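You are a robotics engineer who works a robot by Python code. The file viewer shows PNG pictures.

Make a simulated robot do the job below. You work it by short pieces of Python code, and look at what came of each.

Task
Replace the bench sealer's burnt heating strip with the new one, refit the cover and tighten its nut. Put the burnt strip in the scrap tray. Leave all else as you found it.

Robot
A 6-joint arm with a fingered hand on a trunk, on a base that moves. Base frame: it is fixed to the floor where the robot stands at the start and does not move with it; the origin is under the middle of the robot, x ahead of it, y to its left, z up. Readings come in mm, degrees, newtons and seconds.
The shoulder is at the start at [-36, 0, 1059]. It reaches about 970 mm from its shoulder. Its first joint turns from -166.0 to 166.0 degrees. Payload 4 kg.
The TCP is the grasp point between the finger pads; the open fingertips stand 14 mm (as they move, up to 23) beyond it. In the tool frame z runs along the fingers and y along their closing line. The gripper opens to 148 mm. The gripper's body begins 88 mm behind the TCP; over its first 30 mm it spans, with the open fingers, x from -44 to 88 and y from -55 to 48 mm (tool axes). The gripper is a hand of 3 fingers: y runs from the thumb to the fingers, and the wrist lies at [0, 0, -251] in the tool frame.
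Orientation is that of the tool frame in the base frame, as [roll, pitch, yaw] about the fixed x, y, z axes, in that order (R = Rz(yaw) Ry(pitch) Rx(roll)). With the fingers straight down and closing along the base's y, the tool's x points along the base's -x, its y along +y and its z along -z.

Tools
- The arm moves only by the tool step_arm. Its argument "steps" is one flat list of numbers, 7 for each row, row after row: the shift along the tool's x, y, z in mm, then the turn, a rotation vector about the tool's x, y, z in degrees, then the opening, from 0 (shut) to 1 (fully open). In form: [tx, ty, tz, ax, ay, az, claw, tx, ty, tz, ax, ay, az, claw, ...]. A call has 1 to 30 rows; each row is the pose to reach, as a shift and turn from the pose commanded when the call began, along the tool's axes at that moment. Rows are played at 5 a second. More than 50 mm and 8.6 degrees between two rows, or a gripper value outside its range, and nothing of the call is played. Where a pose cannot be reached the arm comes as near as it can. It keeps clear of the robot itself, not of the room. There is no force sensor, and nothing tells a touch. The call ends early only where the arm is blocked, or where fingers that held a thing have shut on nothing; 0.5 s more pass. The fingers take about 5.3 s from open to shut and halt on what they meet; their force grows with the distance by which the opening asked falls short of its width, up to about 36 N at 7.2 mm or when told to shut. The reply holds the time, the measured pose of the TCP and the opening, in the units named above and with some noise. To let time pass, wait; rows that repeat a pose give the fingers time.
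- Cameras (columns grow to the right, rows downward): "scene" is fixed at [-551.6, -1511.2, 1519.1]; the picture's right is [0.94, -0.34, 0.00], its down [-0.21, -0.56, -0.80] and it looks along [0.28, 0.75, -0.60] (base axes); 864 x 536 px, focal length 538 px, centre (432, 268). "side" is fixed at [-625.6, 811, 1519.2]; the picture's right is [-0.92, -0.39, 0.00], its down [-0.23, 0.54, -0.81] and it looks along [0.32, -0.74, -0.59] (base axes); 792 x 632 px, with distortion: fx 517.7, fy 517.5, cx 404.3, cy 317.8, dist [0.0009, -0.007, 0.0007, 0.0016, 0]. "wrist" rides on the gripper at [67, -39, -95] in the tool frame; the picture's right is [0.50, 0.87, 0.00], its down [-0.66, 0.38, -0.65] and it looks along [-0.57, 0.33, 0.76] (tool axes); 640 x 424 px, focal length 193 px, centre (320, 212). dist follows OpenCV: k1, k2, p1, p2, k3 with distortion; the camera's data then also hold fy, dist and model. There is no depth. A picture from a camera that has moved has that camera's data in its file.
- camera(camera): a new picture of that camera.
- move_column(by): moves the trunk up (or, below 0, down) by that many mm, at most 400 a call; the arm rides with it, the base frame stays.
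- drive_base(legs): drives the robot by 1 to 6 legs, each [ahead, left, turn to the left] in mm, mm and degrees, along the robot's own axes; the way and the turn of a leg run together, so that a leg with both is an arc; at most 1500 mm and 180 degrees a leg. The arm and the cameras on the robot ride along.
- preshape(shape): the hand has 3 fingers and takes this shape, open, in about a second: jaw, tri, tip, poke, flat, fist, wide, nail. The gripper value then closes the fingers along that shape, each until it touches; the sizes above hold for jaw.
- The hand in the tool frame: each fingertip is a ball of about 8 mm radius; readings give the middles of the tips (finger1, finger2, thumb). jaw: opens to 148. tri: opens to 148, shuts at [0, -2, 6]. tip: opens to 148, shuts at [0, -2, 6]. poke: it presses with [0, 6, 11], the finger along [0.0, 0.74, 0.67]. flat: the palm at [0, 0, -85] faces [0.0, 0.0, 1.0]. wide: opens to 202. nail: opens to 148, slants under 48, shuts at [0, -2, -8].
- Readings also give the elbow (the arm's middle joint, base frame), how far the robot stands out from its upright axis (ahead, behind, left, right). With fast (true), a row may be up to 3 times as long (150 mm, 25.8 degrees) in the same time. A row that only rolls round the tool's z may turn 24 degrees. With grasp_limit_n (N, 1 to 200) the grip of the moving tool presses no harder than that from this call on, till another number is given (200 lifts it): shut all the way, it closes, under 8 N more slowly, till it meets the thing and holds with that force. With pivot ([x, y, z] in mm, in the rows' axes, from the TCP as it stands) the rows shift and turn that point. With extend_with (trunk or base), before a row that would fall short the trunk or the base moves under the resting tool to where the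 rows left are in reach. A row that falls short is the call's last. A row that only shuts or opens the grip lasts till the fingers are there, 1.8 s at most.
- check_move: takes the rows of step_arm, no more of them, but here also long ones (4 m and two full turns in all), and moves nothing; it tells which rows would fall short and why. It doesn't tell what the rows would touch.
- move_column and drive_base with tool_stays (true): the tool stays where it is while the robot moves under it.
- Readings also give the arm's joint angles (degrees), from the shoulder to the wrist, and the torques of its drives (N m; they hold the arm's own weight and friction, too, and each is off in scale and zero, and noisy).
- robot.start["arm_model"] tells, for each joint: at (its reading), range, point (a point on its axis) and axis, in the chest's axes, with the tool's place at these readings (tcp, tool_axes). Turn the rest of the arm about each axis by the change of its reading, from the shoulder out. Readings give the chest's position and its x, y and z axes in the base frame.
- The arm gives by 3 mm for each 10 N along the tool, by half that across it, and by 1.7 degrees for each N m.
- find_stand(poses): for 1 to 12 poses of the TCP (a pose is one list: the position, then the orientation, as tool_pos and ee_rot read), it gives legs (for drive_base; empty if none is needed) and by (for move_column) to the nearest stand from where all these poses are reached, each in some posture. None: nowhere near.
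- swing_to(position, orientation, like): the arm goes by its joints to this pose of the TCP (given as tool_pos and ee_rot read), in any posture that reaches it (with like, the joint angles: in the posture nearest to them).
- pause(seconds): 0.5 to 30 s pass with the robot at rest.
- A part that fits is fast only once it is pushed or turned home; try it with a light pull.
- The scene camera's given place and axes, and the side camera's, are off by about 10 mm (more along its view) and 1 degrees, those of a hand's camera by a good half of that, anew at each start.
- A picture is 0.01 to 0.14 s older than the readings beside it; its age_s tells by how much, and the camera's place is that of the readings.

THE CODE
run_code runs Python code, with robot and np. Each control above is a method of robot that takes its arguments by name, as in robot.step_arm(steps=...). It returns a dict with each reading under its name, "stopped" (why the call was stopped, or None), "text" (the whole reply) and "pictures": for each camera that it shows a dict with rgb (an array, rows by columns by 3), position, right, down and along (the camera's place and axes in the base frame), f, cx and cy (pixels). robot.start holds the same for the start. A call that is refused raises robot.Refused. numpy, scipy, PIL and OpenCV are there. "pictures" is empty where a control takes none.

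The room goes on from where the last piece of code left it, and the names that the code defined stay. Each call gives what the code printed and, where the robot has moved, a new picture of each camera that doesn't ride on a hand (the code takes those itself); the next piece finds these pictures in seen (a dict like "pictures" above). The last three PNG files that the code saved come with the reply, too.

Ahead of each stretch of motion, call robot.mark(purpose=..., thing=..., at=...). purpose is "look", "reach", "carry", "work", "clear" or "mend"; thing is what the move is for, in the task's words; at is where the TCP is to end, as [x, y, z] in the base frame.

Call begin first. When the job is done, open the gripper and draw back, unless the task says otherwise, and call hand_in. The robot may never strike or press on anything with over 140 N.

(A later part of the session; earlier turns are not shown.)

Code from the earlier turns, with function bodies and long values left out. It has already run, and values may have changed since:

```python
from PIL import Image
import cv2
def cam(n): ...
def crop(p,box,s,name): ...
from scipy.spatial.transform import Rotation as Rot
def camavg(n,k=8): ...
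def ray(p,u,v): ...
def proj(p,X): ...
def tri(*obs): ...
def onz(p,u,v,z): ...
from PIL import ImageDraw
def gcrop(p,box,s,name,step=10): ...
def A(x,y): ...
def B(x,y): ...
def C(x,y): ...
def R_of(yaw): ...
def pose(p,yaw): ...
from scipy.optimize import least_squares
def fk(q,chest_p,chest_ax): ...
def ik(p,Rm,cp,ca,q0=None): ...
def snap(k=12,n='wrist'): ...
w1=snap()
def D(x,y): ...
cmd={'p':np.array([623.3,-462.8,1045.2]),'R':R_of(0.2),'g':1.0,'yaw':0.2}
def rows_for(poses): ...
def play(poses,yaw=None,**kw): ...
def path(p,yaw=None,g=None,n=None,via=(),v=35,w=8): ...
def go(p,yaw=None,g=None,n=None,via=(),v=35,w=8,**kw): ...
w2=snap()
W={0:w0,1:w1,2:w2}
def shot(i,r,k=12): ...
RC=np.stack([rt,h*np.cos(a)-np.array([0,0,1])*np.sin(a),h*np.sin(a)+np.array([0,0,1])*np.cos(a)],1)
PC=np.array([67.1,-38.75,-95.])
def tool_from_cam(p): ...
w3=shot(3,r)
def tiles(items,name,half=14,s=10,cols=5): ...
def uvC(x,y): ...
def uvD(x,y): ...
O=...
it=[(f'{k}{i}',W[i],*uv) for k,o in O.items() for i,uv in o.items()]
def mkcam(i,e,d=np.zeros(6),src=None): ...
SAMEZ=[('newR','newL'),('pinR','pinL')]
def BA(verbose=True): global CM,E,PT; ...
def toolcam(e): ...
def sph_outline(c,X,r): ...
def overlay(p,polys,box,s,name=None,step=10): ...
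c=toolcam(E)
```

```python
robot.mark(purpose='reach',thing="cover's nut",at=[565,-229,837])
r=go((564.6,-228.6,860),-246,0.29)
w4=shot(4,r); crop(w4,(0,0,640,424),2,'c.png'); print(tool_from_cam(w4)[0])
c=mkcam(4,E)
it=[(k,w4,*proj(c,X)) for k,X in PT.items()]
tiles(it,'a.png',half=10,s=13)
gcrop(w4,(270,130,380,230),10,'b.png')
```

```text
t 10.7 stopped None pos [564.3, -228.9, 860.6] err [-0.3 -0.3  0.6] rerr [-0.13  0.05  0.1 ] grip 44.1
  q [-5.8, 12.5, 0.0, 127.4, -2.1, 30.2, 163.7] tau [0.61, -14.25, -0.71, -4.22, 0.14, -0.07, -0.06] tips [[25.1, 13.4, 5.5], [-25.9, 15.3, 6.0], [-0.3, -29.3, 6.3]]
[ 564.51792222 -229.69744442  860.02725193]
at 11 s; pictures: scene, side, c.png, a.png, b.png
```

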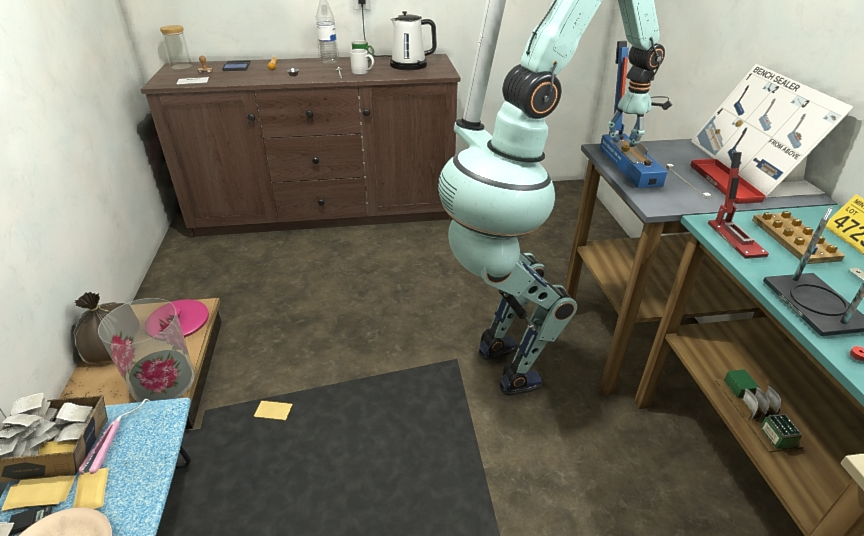

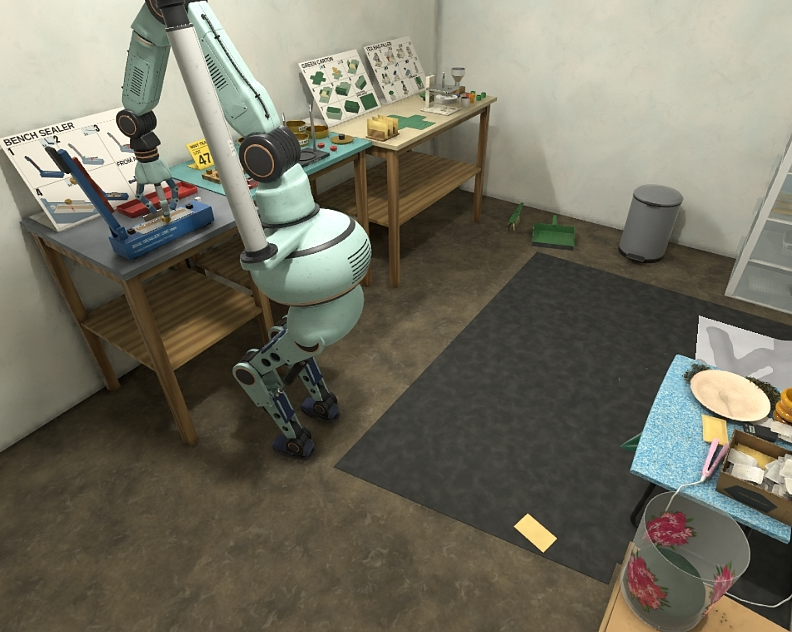

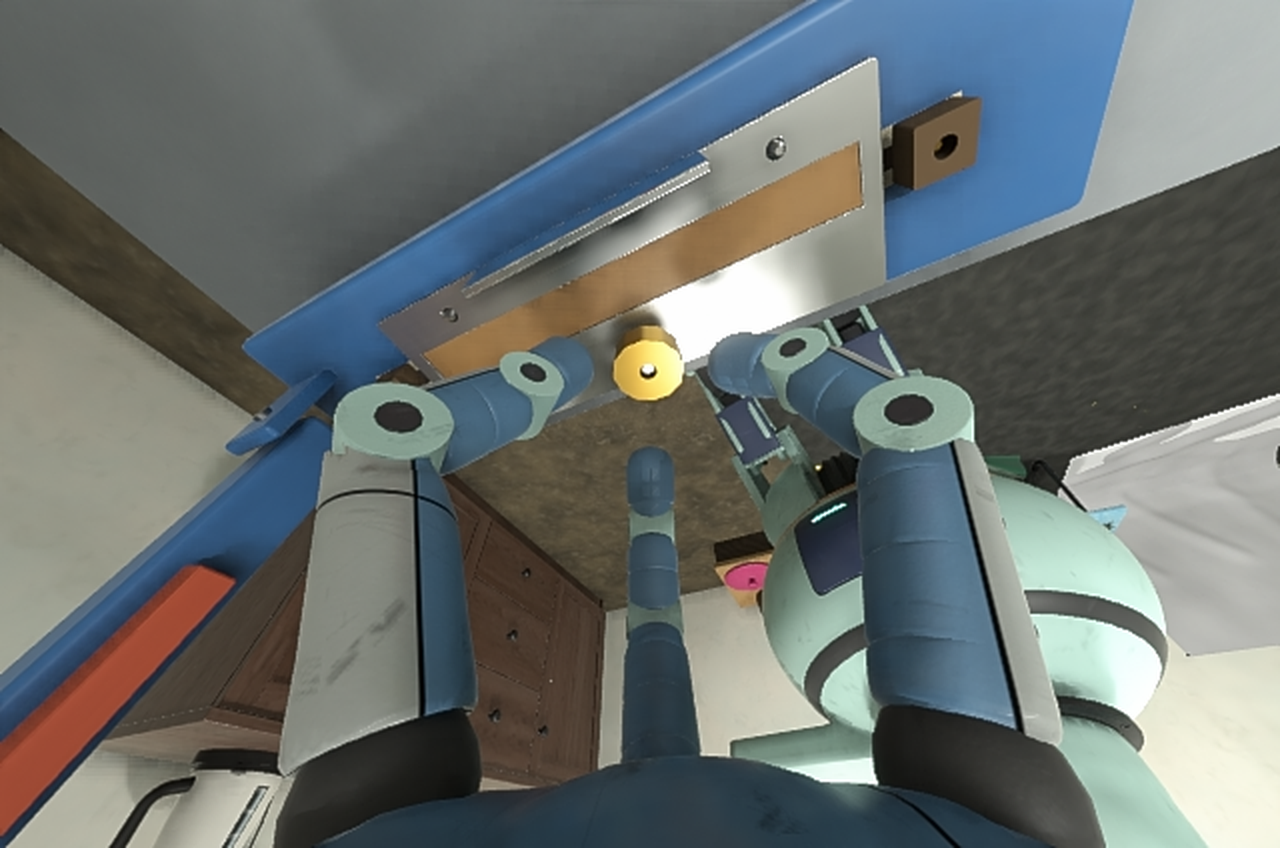

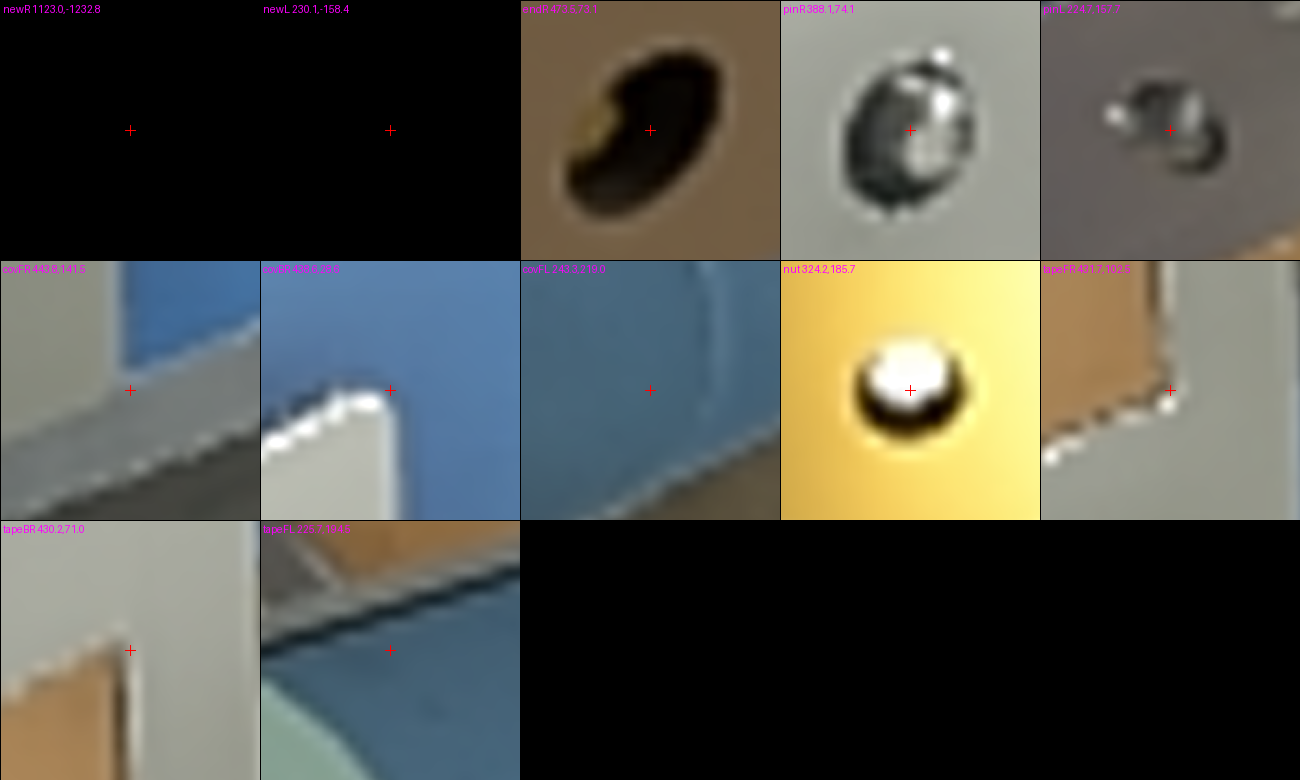

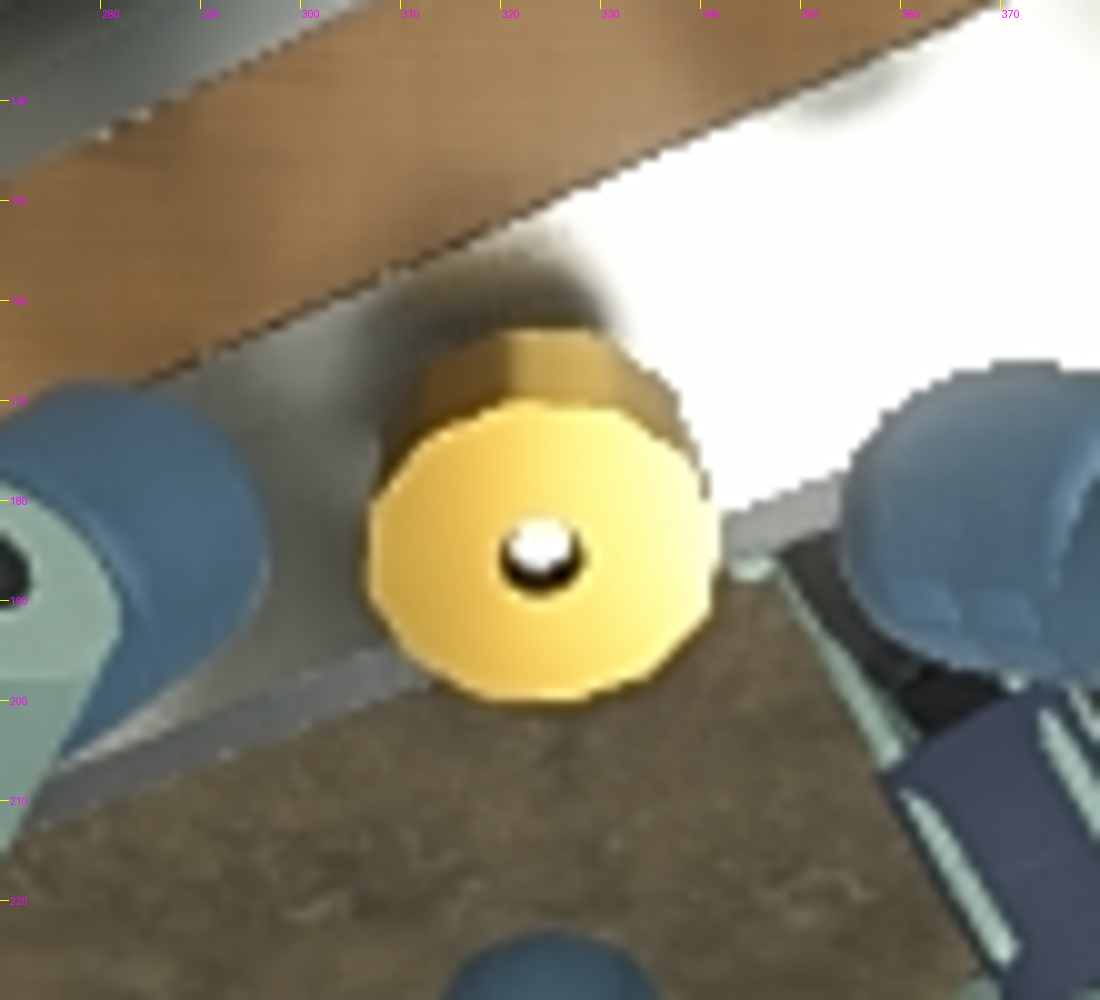

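```python
for k,uv in dict(endR=(473.0,73.3),pinR=(387.9,74.5),pinL=(224.9,157.5),covFR=(442.9,141.6),covBR=(438.7,27.6),nut=(324.2,185.6),tapeFR=(431.7,103.0),tapeBR=(429.5,70.4)).items(): O[k][4]=uv
BA()
def ortho(c,z,ctr,size,s,ang=0):
    # picture's right = direction ang (deg) in the base frame, picture's up = ang+90
    ex=np.array([np.cos(np.radians(ang)),np.sin(np.radians(ang)),0]);ey=np.array([ex[1],-ex[0],0])
    nx,ny=int(size[0]*s),int(size[1]*s)
    gx,gy=np.meshgrid((np.arange(nx)+.5-nx/2)/s,(np.arange(ny)+.5-ny/2)/s)
    X=np.array([ctr[0],ctr[1],z])+gx[...,None]*ex+gy[...,None]*ey
    uv=(proj(c,X)-.5).astype(np.float32)
    return cv2.remap(c['rgb'],uv[...,0],uv[...,1],cv2.INTER_CUBIC)
def grid(a,s,step=10):
    im=Image.fromarray(a);d=ImageDraw.Draw(im);H,Wd=a.shape[:2]
    for i in range(-40,41):
        for j in range(-40,41):
            x=Wd/2+i*step*s;y=H/2+j*step*s
            if 0<=x<Wd and 0<=y<H:
                k=6 if i==j==0 else 2
                d.line([x-k,y,x+k,y],fill=(255,0,0));d.line([x,y-k,x,y+k],fill=(255,0,0))
    return np.array(im)
d=PT['pinL']-PT['pinR'];print('sealer angle',np.degrees(np.arctan2(d[1],d[0])),np.linalg.norm(d))
d=PT['newL']-PT['newR'];print('new strip angle',np.degrees(np.arctan2(d[1],d[0])),np.linalg.norm(d))
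c=CM[4]; t=np.linspace(0,2*np.pi,40)
def circ(X,r): return np.array(X)+r*np.stack([np.cos(t),np.sin(t),0*t],1)
N=PT['nut'].copy()
overlay(w4,[proj(c,circ(N,13)),proj(c,circ(N,3)),proj(c,circ(N-[0,0,10],13)),proj(c,circ(N-[0,0,14.5],13))],(290,150,360,210),12,'a.png')
gcrop(w4,(180,20,500,200),4.5,'b.png',20)
gcrop(w3,(260,0,460,190),6,'c.png',20)
```

```text
cost 20.453160252911264 dof 62
E [-1.78 -4.35  0.09  0.01  0.37  0.64  0.  ] +- [0.53 0.51 5.   0.11 0.15 0.17 0.28]
0 [-0.11 -0.45 -0.22  0.02  0.16  0.01]
1 [-0.1  -0.05  0.03  0.    0.   -0.05]
2 [ 0.26 -0.07 -0.2  -0.02 -0.01  0.03]
3 [-0.15  0.17  0.02 -0.   -0.01  0.  ]
4 [ 0.01  0.    0.17  0.   -0.    0.02]
newR [ 680.9 -480.1  771.7] [0.7 0.7 5.1] [0.0, 0.1, 0.1, 0.0]
newL [ 712.3 -282.3  771.7] [0.5 0.5 5.1] [0.0, 0.2, 0.1, 0.1]
endR [ 571.6 -332.9  828.4] [0.3 0.3 5.1] [0.0, 0.1, 0.1, 0.1, 0.0]
pinR [ 596.1 -297.2  819.5] [0.3 0.3 5.1] [0.1, 0.1, 0.1, 0.2, 0.1]
pinL [ 620.3 -179.1  819.5] [0.6 0.5 5.1] [0.2, 0.1, 0.0, 0.0]
covFR [ 536.5 -313.1  820.3] [0.5 0.4 5.1] [0.1, 0.2, 0.4, 0.3, 0.3]
covBR [ 599.3 -325.9  820.1] [0.4 0.4 5.1] [0.5, 0.5, 0.1, 0.2]
covFL [ 572.1 -141.6  820.4] [0.8 0.8 5.2] [0.0, 0.0]
nut [ 564.8 -229.4  835. ] [0.5 0.4 5.1] [0.0, 0.0, 0.0]
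tapeFR [ 566.4 -313.3  820.2] [0.4 0.4 5.1] [0.4, 0.3, 0.3, 0.4, 0.2]
tapeBR [ 583.9 -317.   820.3] [0.4 0.4 5.1] [0.2, 0.1, 0.2, 0.7, 0.3]
tapeFL [ 599.6 -153.   821.2] [0.7 0.8 5.2] [0.8, 0.2]
sealer angle 78.45766796387643 120.53029814282652
new strip angle 80.97830430336225 200.329798073039
at 11 s; pictures: a.png, b.png, c.png
```

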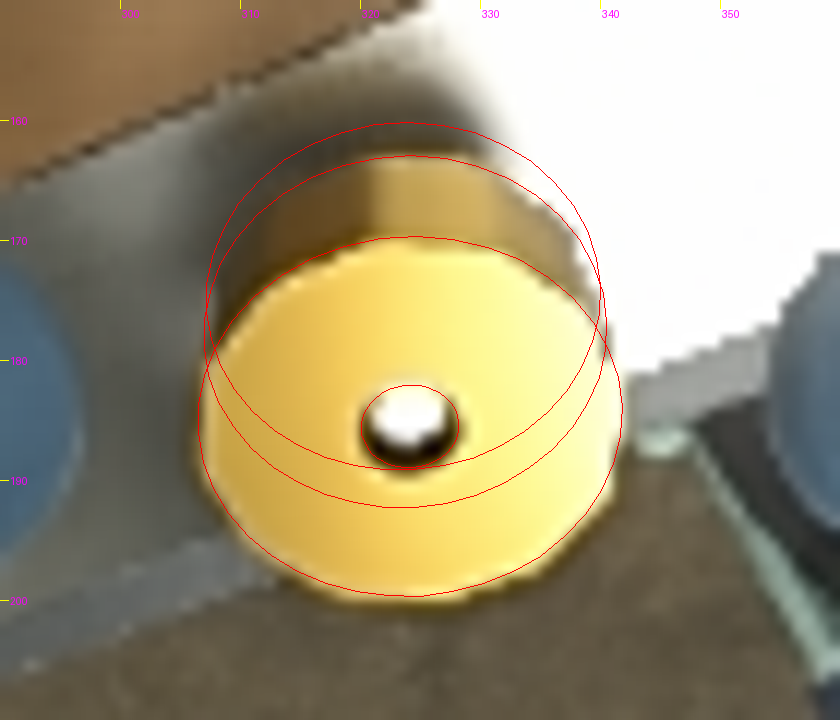

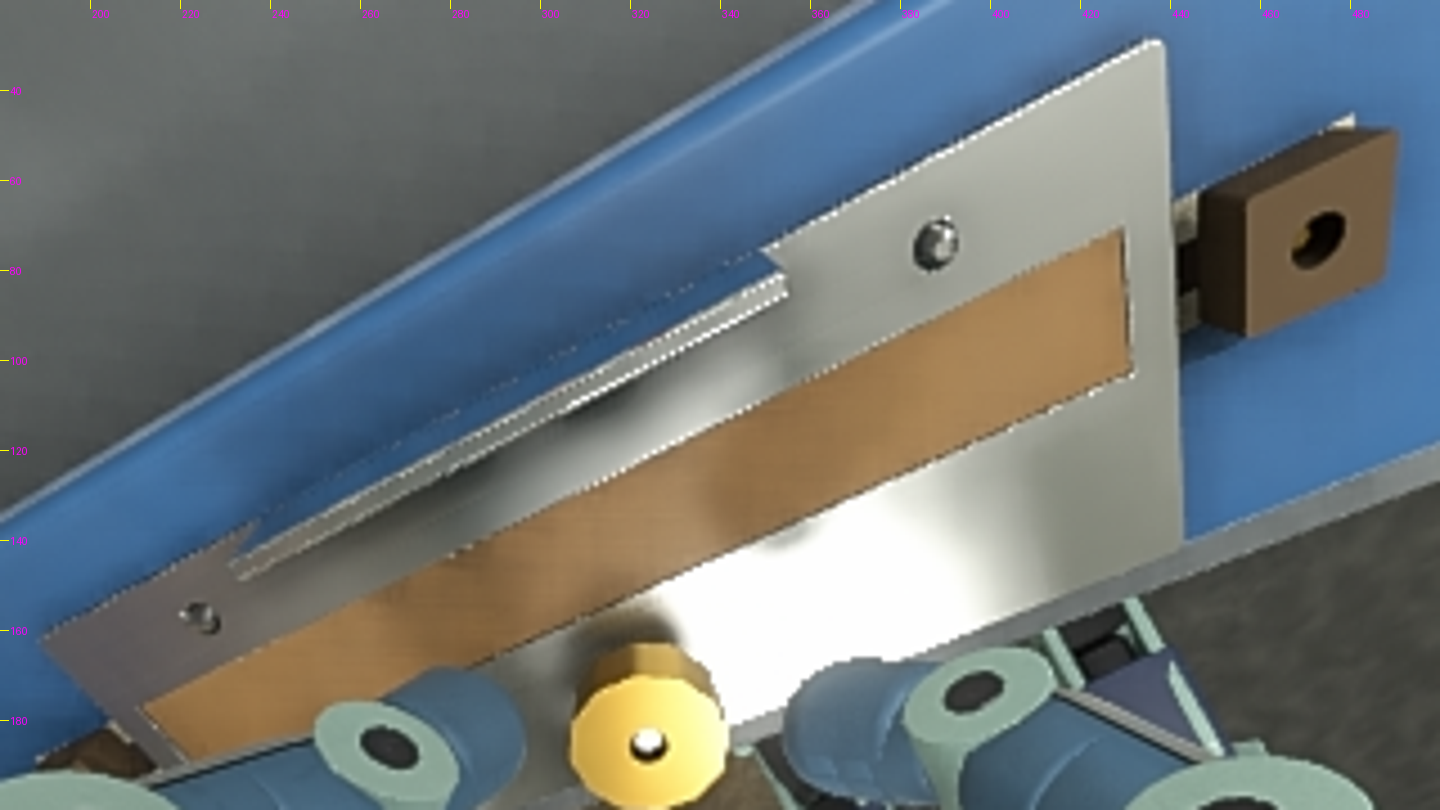

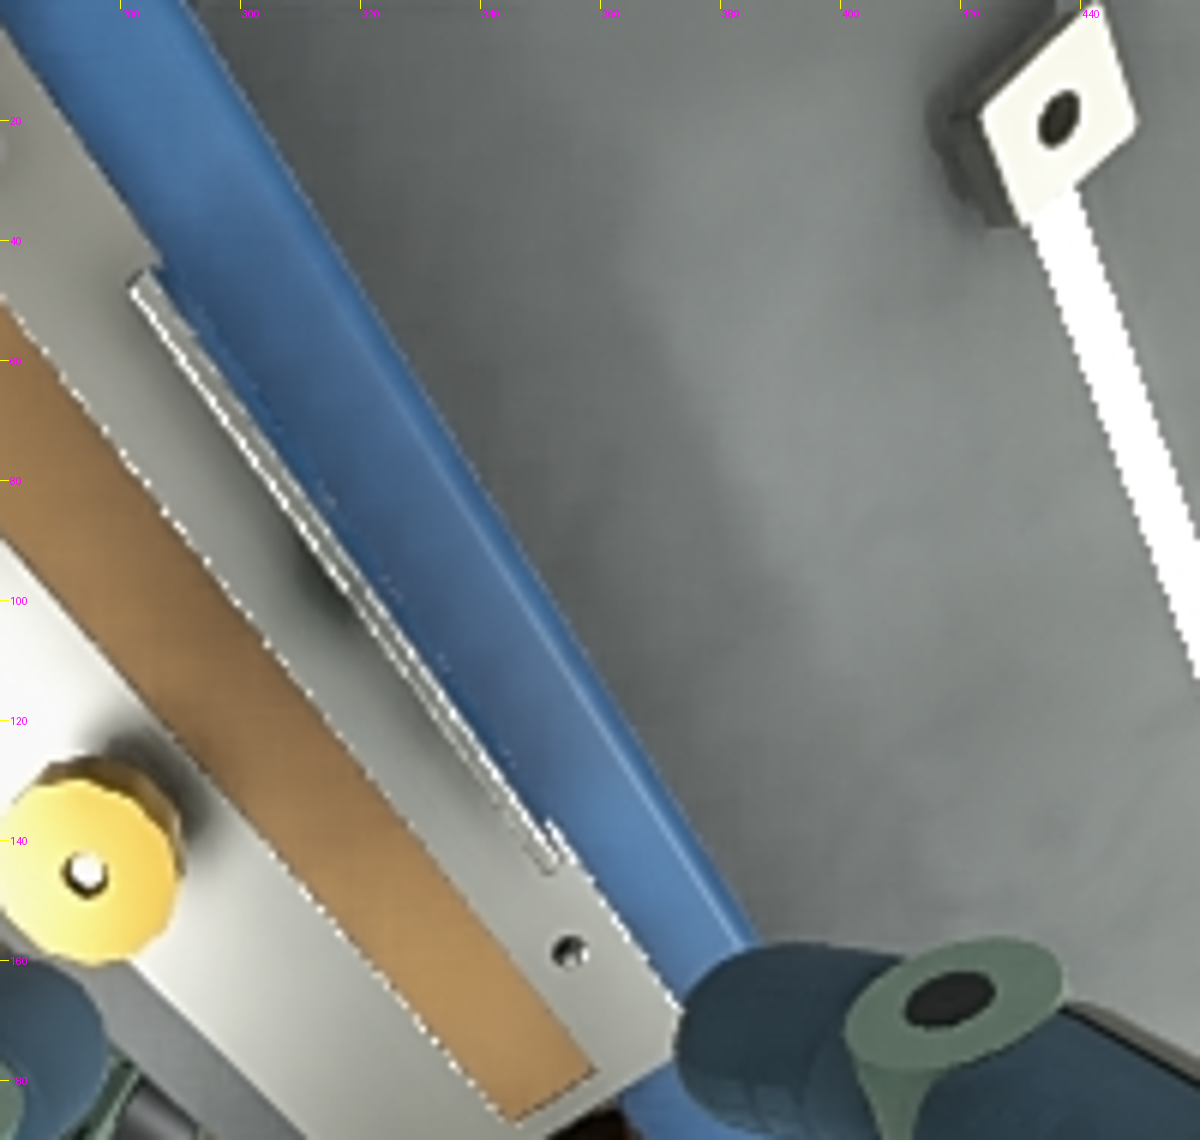

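```python
NUTXY=np.array([564.8,-228.4])
ps=path((*NUTXY,836),n=3)
ps+=[(ps[-1][0],ps[-1][1],0.0)]
r=play(ps)
w5=shot(5,r); print(tool_from_cam(w5)[0]); c=mkcam(5,E)
overlay(w5,[proj(c,circ(N,13)),proj(c,circ(N,3))]+[sph_outline(toolcam(E),t_,8) for t_ in r['fingertips']],(255,160,395,260),8,'a.png')
crop(w5,(0,0,640,424),2,'c.png')
```

```text
t 13.2 stopped None pos [563.4, -228.4, 834.7] err [-1.4  0.  -1.3] rerr [-0.04  0.09  0.2 ] grip 22.5
  q [-5.7, 15.9, 0.0, 127.9, -2.3, 26.3, 163.6] tau [0.37, -15.24, -0.79, -3.73, 0.13, -0.1, 0.0] tips [[15.4, 7.7, 4.9], [-14.3, 7.4, 5.1], [-0.2, -17.3, 4.6]]
[ 565.37147963 -229.51761598  834.97191634]
at 13 s; pictures: scene, side, a.png, c.png
```

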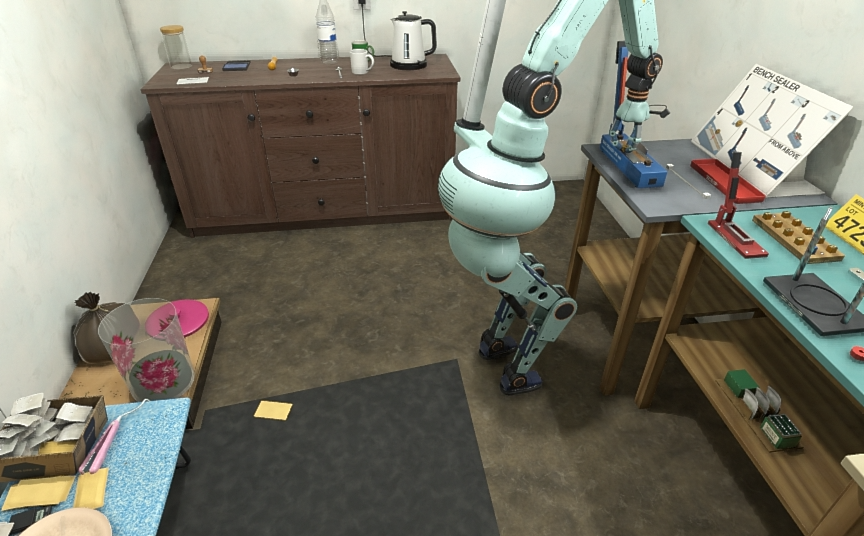

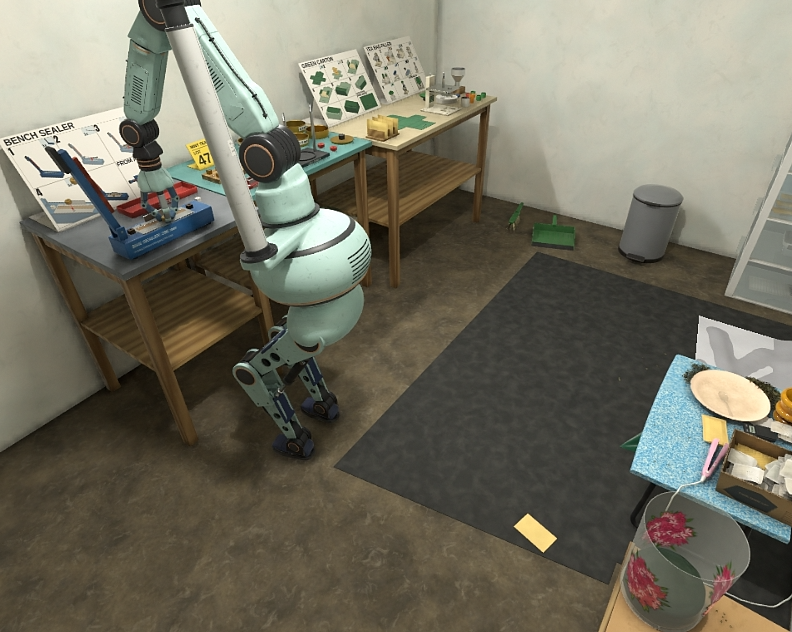

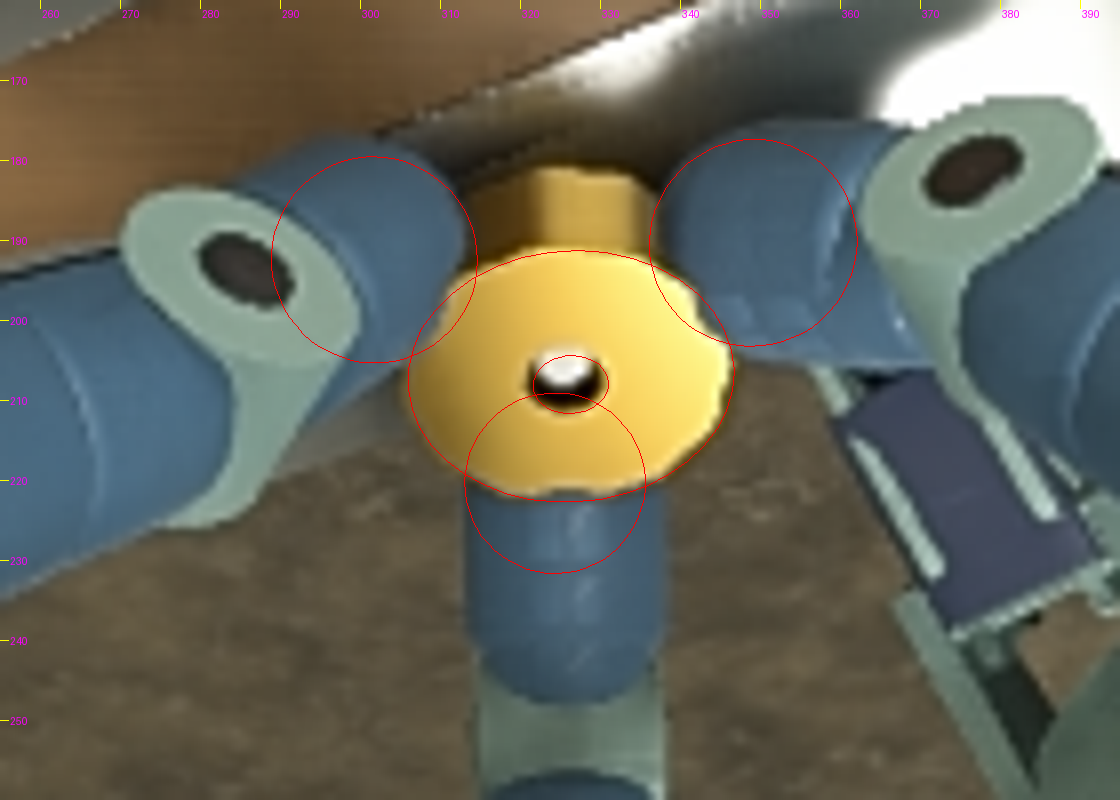

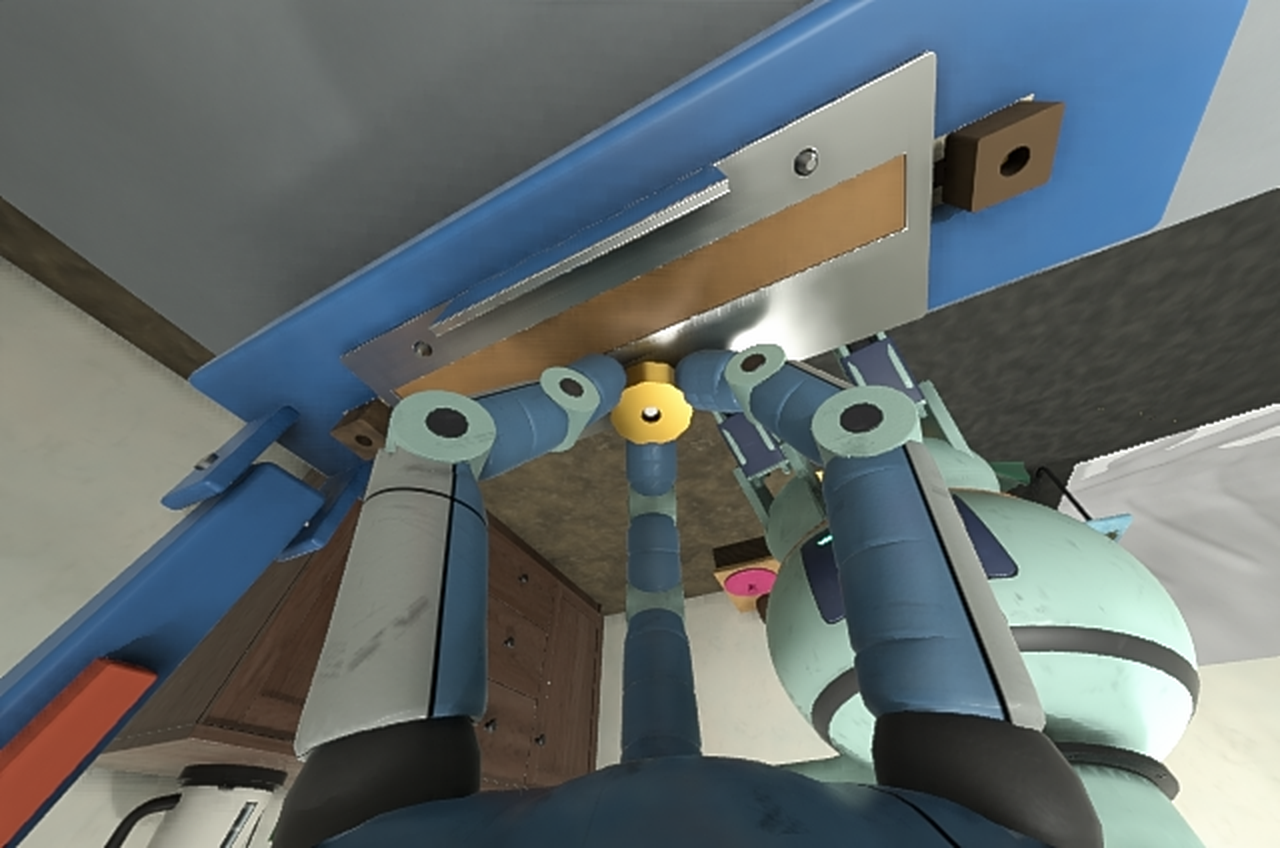

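```python
def roll(dyaw,dz=0,step=20,g=None,**kw):
    n=int(np.ceil(abs(dyaw)/step)); g=cmd['g'] if g is None else g
    ps=[(cmd['p']+[0,0,dz*i/n],R_of(cmd['yaw']+dyaw*i/n),g) for i in range(1,n+1)]
    return play(ps,yaw=cmd['yaw']+dyaw,**kw)
robot.mark(purpose='work',thing="cover's nut",at=[565,-229,837])
r=roll(160)
w6=shot(6,r); print(tool_from_cam(w6)[0]); c=mkcam(6,E)
overlay(w6,[proj(c,circ(N,13)),proj(c,circ(N,3))],(255,160,395,260),8,'a.png')
crop(w6,(0,0,640,424),2,'c.png')
```

```text
t 15.3 stopped None pos [565.8, -228.7, 835.3] err [ 1.  -0.3 -0.7] rerr [-0.19 -0.11  0.2 ] grip 23.1
  q [-5.8, 15.9, 0.0, 128.0, -2.8, 25.9, 4.2] tau [0.75, -14.79, -0.83, -4.0, 0.16, -0.06, -0.04] tips [[14.2, 8.5, 4.9], [-15.2, 8.2, 4.6], [-0.8, -17.5, 4.3]]
[ 565.13350844 -228.50509017  834.86978277]
at 15 s; pictures: scene, side, a.png, c.png
```

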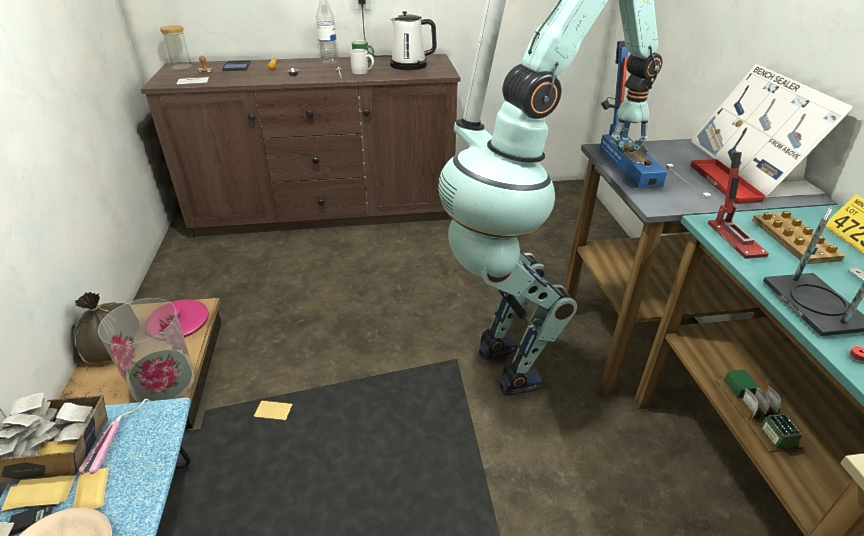

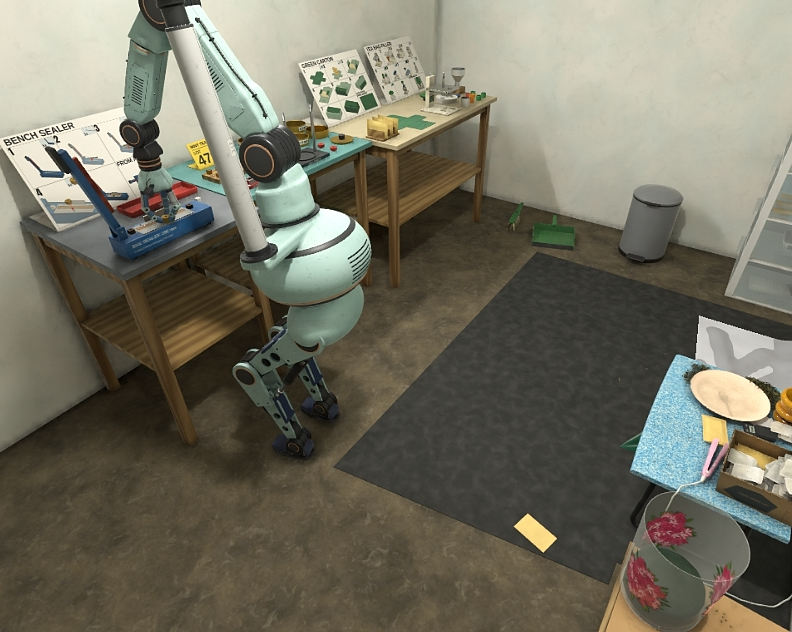

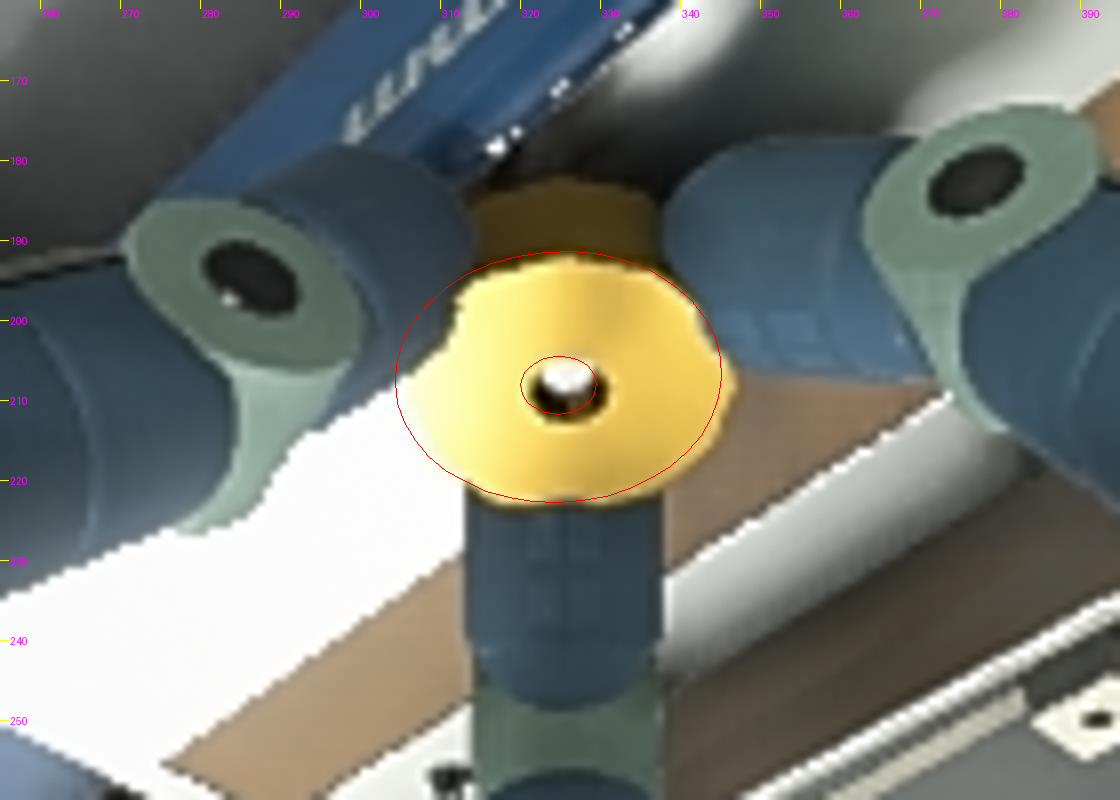

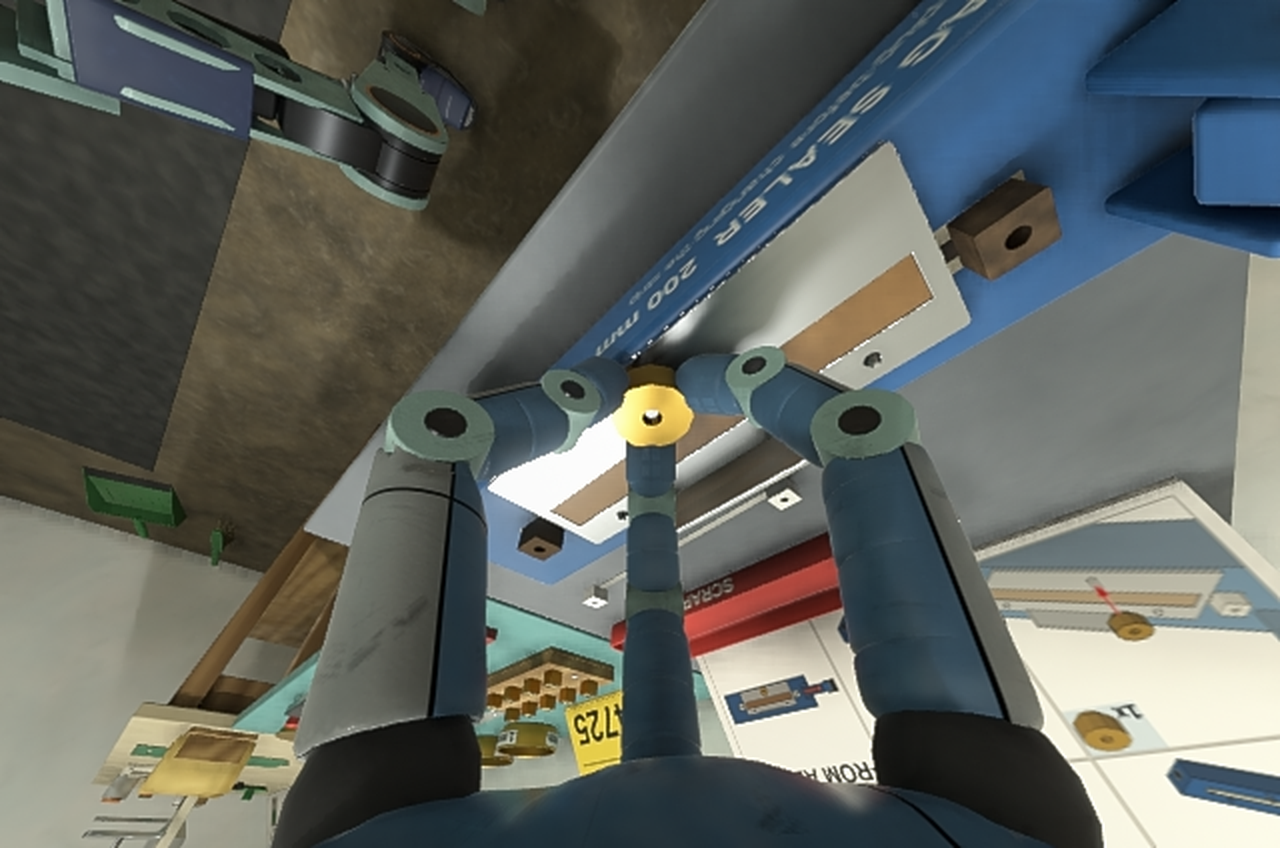

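```python
def nutview(i,z=None):
    c=toolcam(E); c['rgb']=W[i]['rgb']
    return ortho(c,0.0 if z is None else z,(0,0),(40,40),14,60)
Image.fromarray(np.hstack([grid(nutview(5),14,5),grid(nutview(6),14,5)])).save('a.png')
SA=78.4; U=np.array([np.cos(np.radians(SA)),np.sin(np.radians(SA)),0]); V=np.array([U[1],-U[0],0]); Z=np.array([0,0,1.])
def plane(c,o,ex,ey,size,s):
    nx,ny=int(size[0]*s),int(size[1]*s)
    gx,gy=np.meshgrid((np.arange(nx)+.5-nx/2)/s,(np.arange(ny)+.5-ny/2)/s)
    uv=(proj(c,np.array(o)+gx[...,None]*ex+gy[...,None]*ey)-.5).astype(np.float32)
    return cv2.remap(c['rgb'],uv[...,0],uv[...,1],cv2.INTER_CUBIC)
o=N-13*V; o[2]=790
Image.fromarray(np.vstack([plane(mkcam(6,E),o+60*U,-U,-Z,(220,70),5),plane(CM[0],o+60*U,-U,-Z,(220,70),5)])).save('b.png')
crop(w1,(350,60,440,140),10,'c.png')
```

```text
at 15 s; pictures: a.png, b.png, c.png
```

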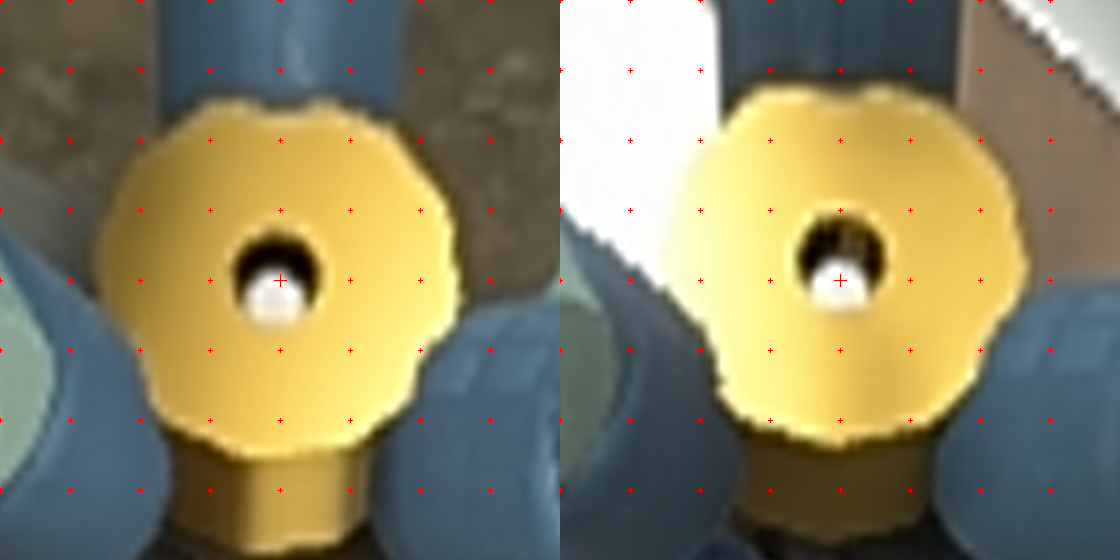

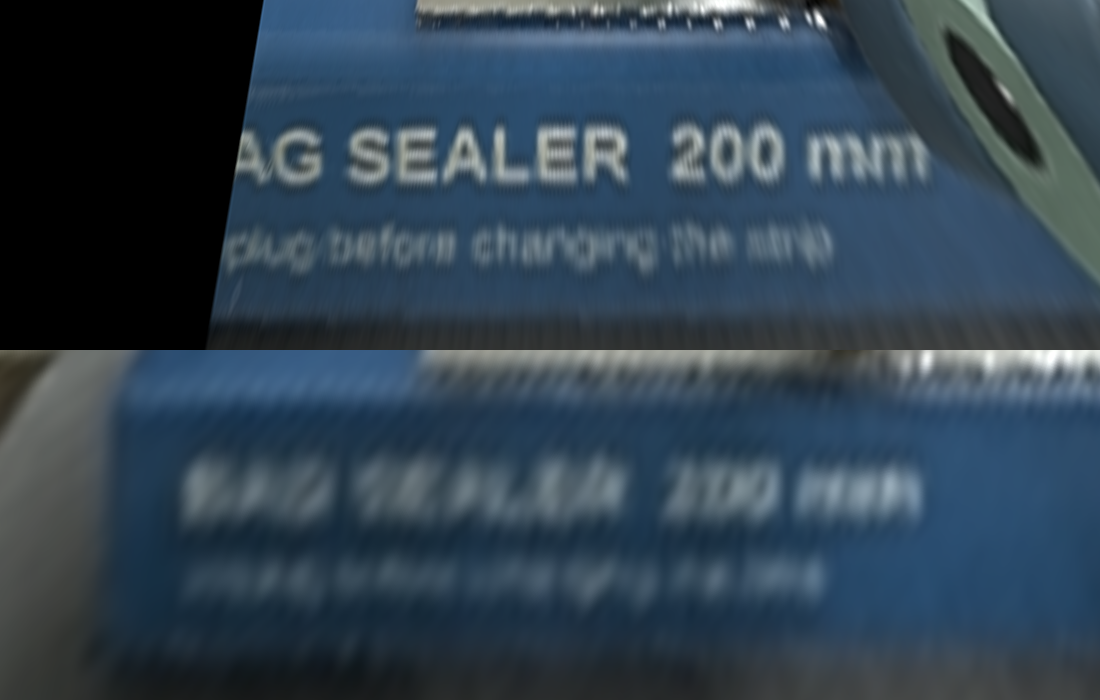

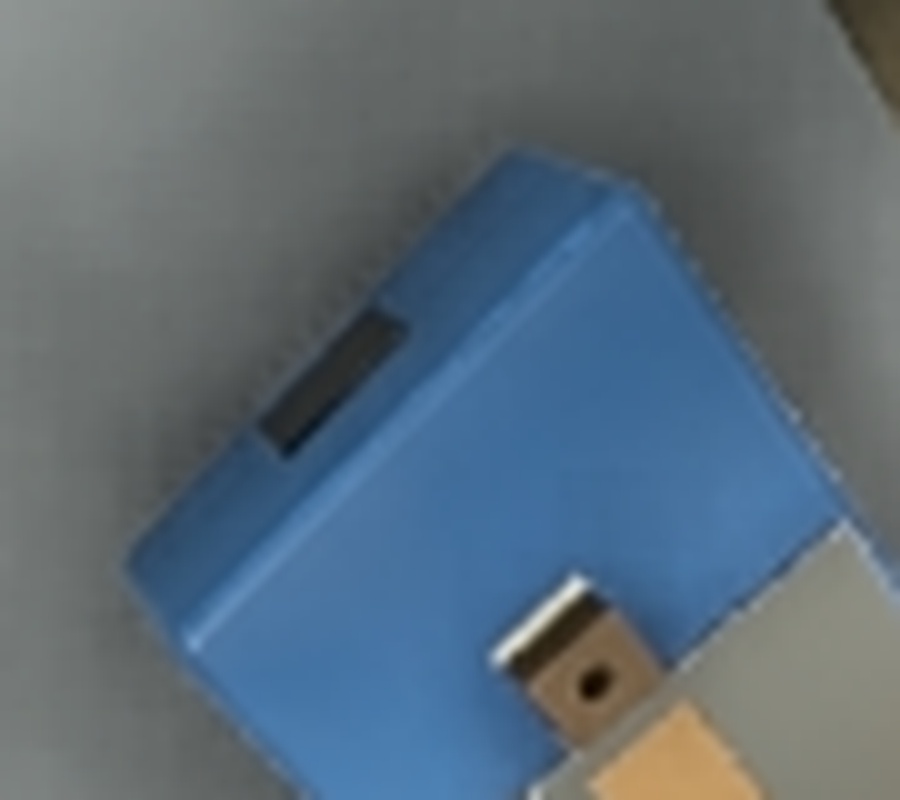

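```python
r=roll(166,step=21)
w7=shot(7,r); print(tool_from_cam(w7)[0])
Image.fromarray(np.hstack([grid(nutview(i),14,5) for i in (5,6,7)])).save('a.png')
crop(w7,(0,0,640,424),2,'c.png')
```

```text
t 17.4 stopped None pos [565.9, -228.2, 835.7] err [ 1.1  0.2 -0.3] rerr [0.03 0.2  0.2 ] grip 23.4
  q [-5.6, 16.0, 0.0, 127.7, -1.9, 26.5, -162.9] tau [2.17, -14.12, -0.8, -3.33, -0.35, 0.21, -0.08] tips [[15.6, 9.2, 4.4], [-14.2, 9.1, 5.2], [-0.8, -17.5, 4.3]]
[ 565.66884874 -229.62372508  836.90762436]
at 17 s; pictures: scene, side, a.png, c.png
```

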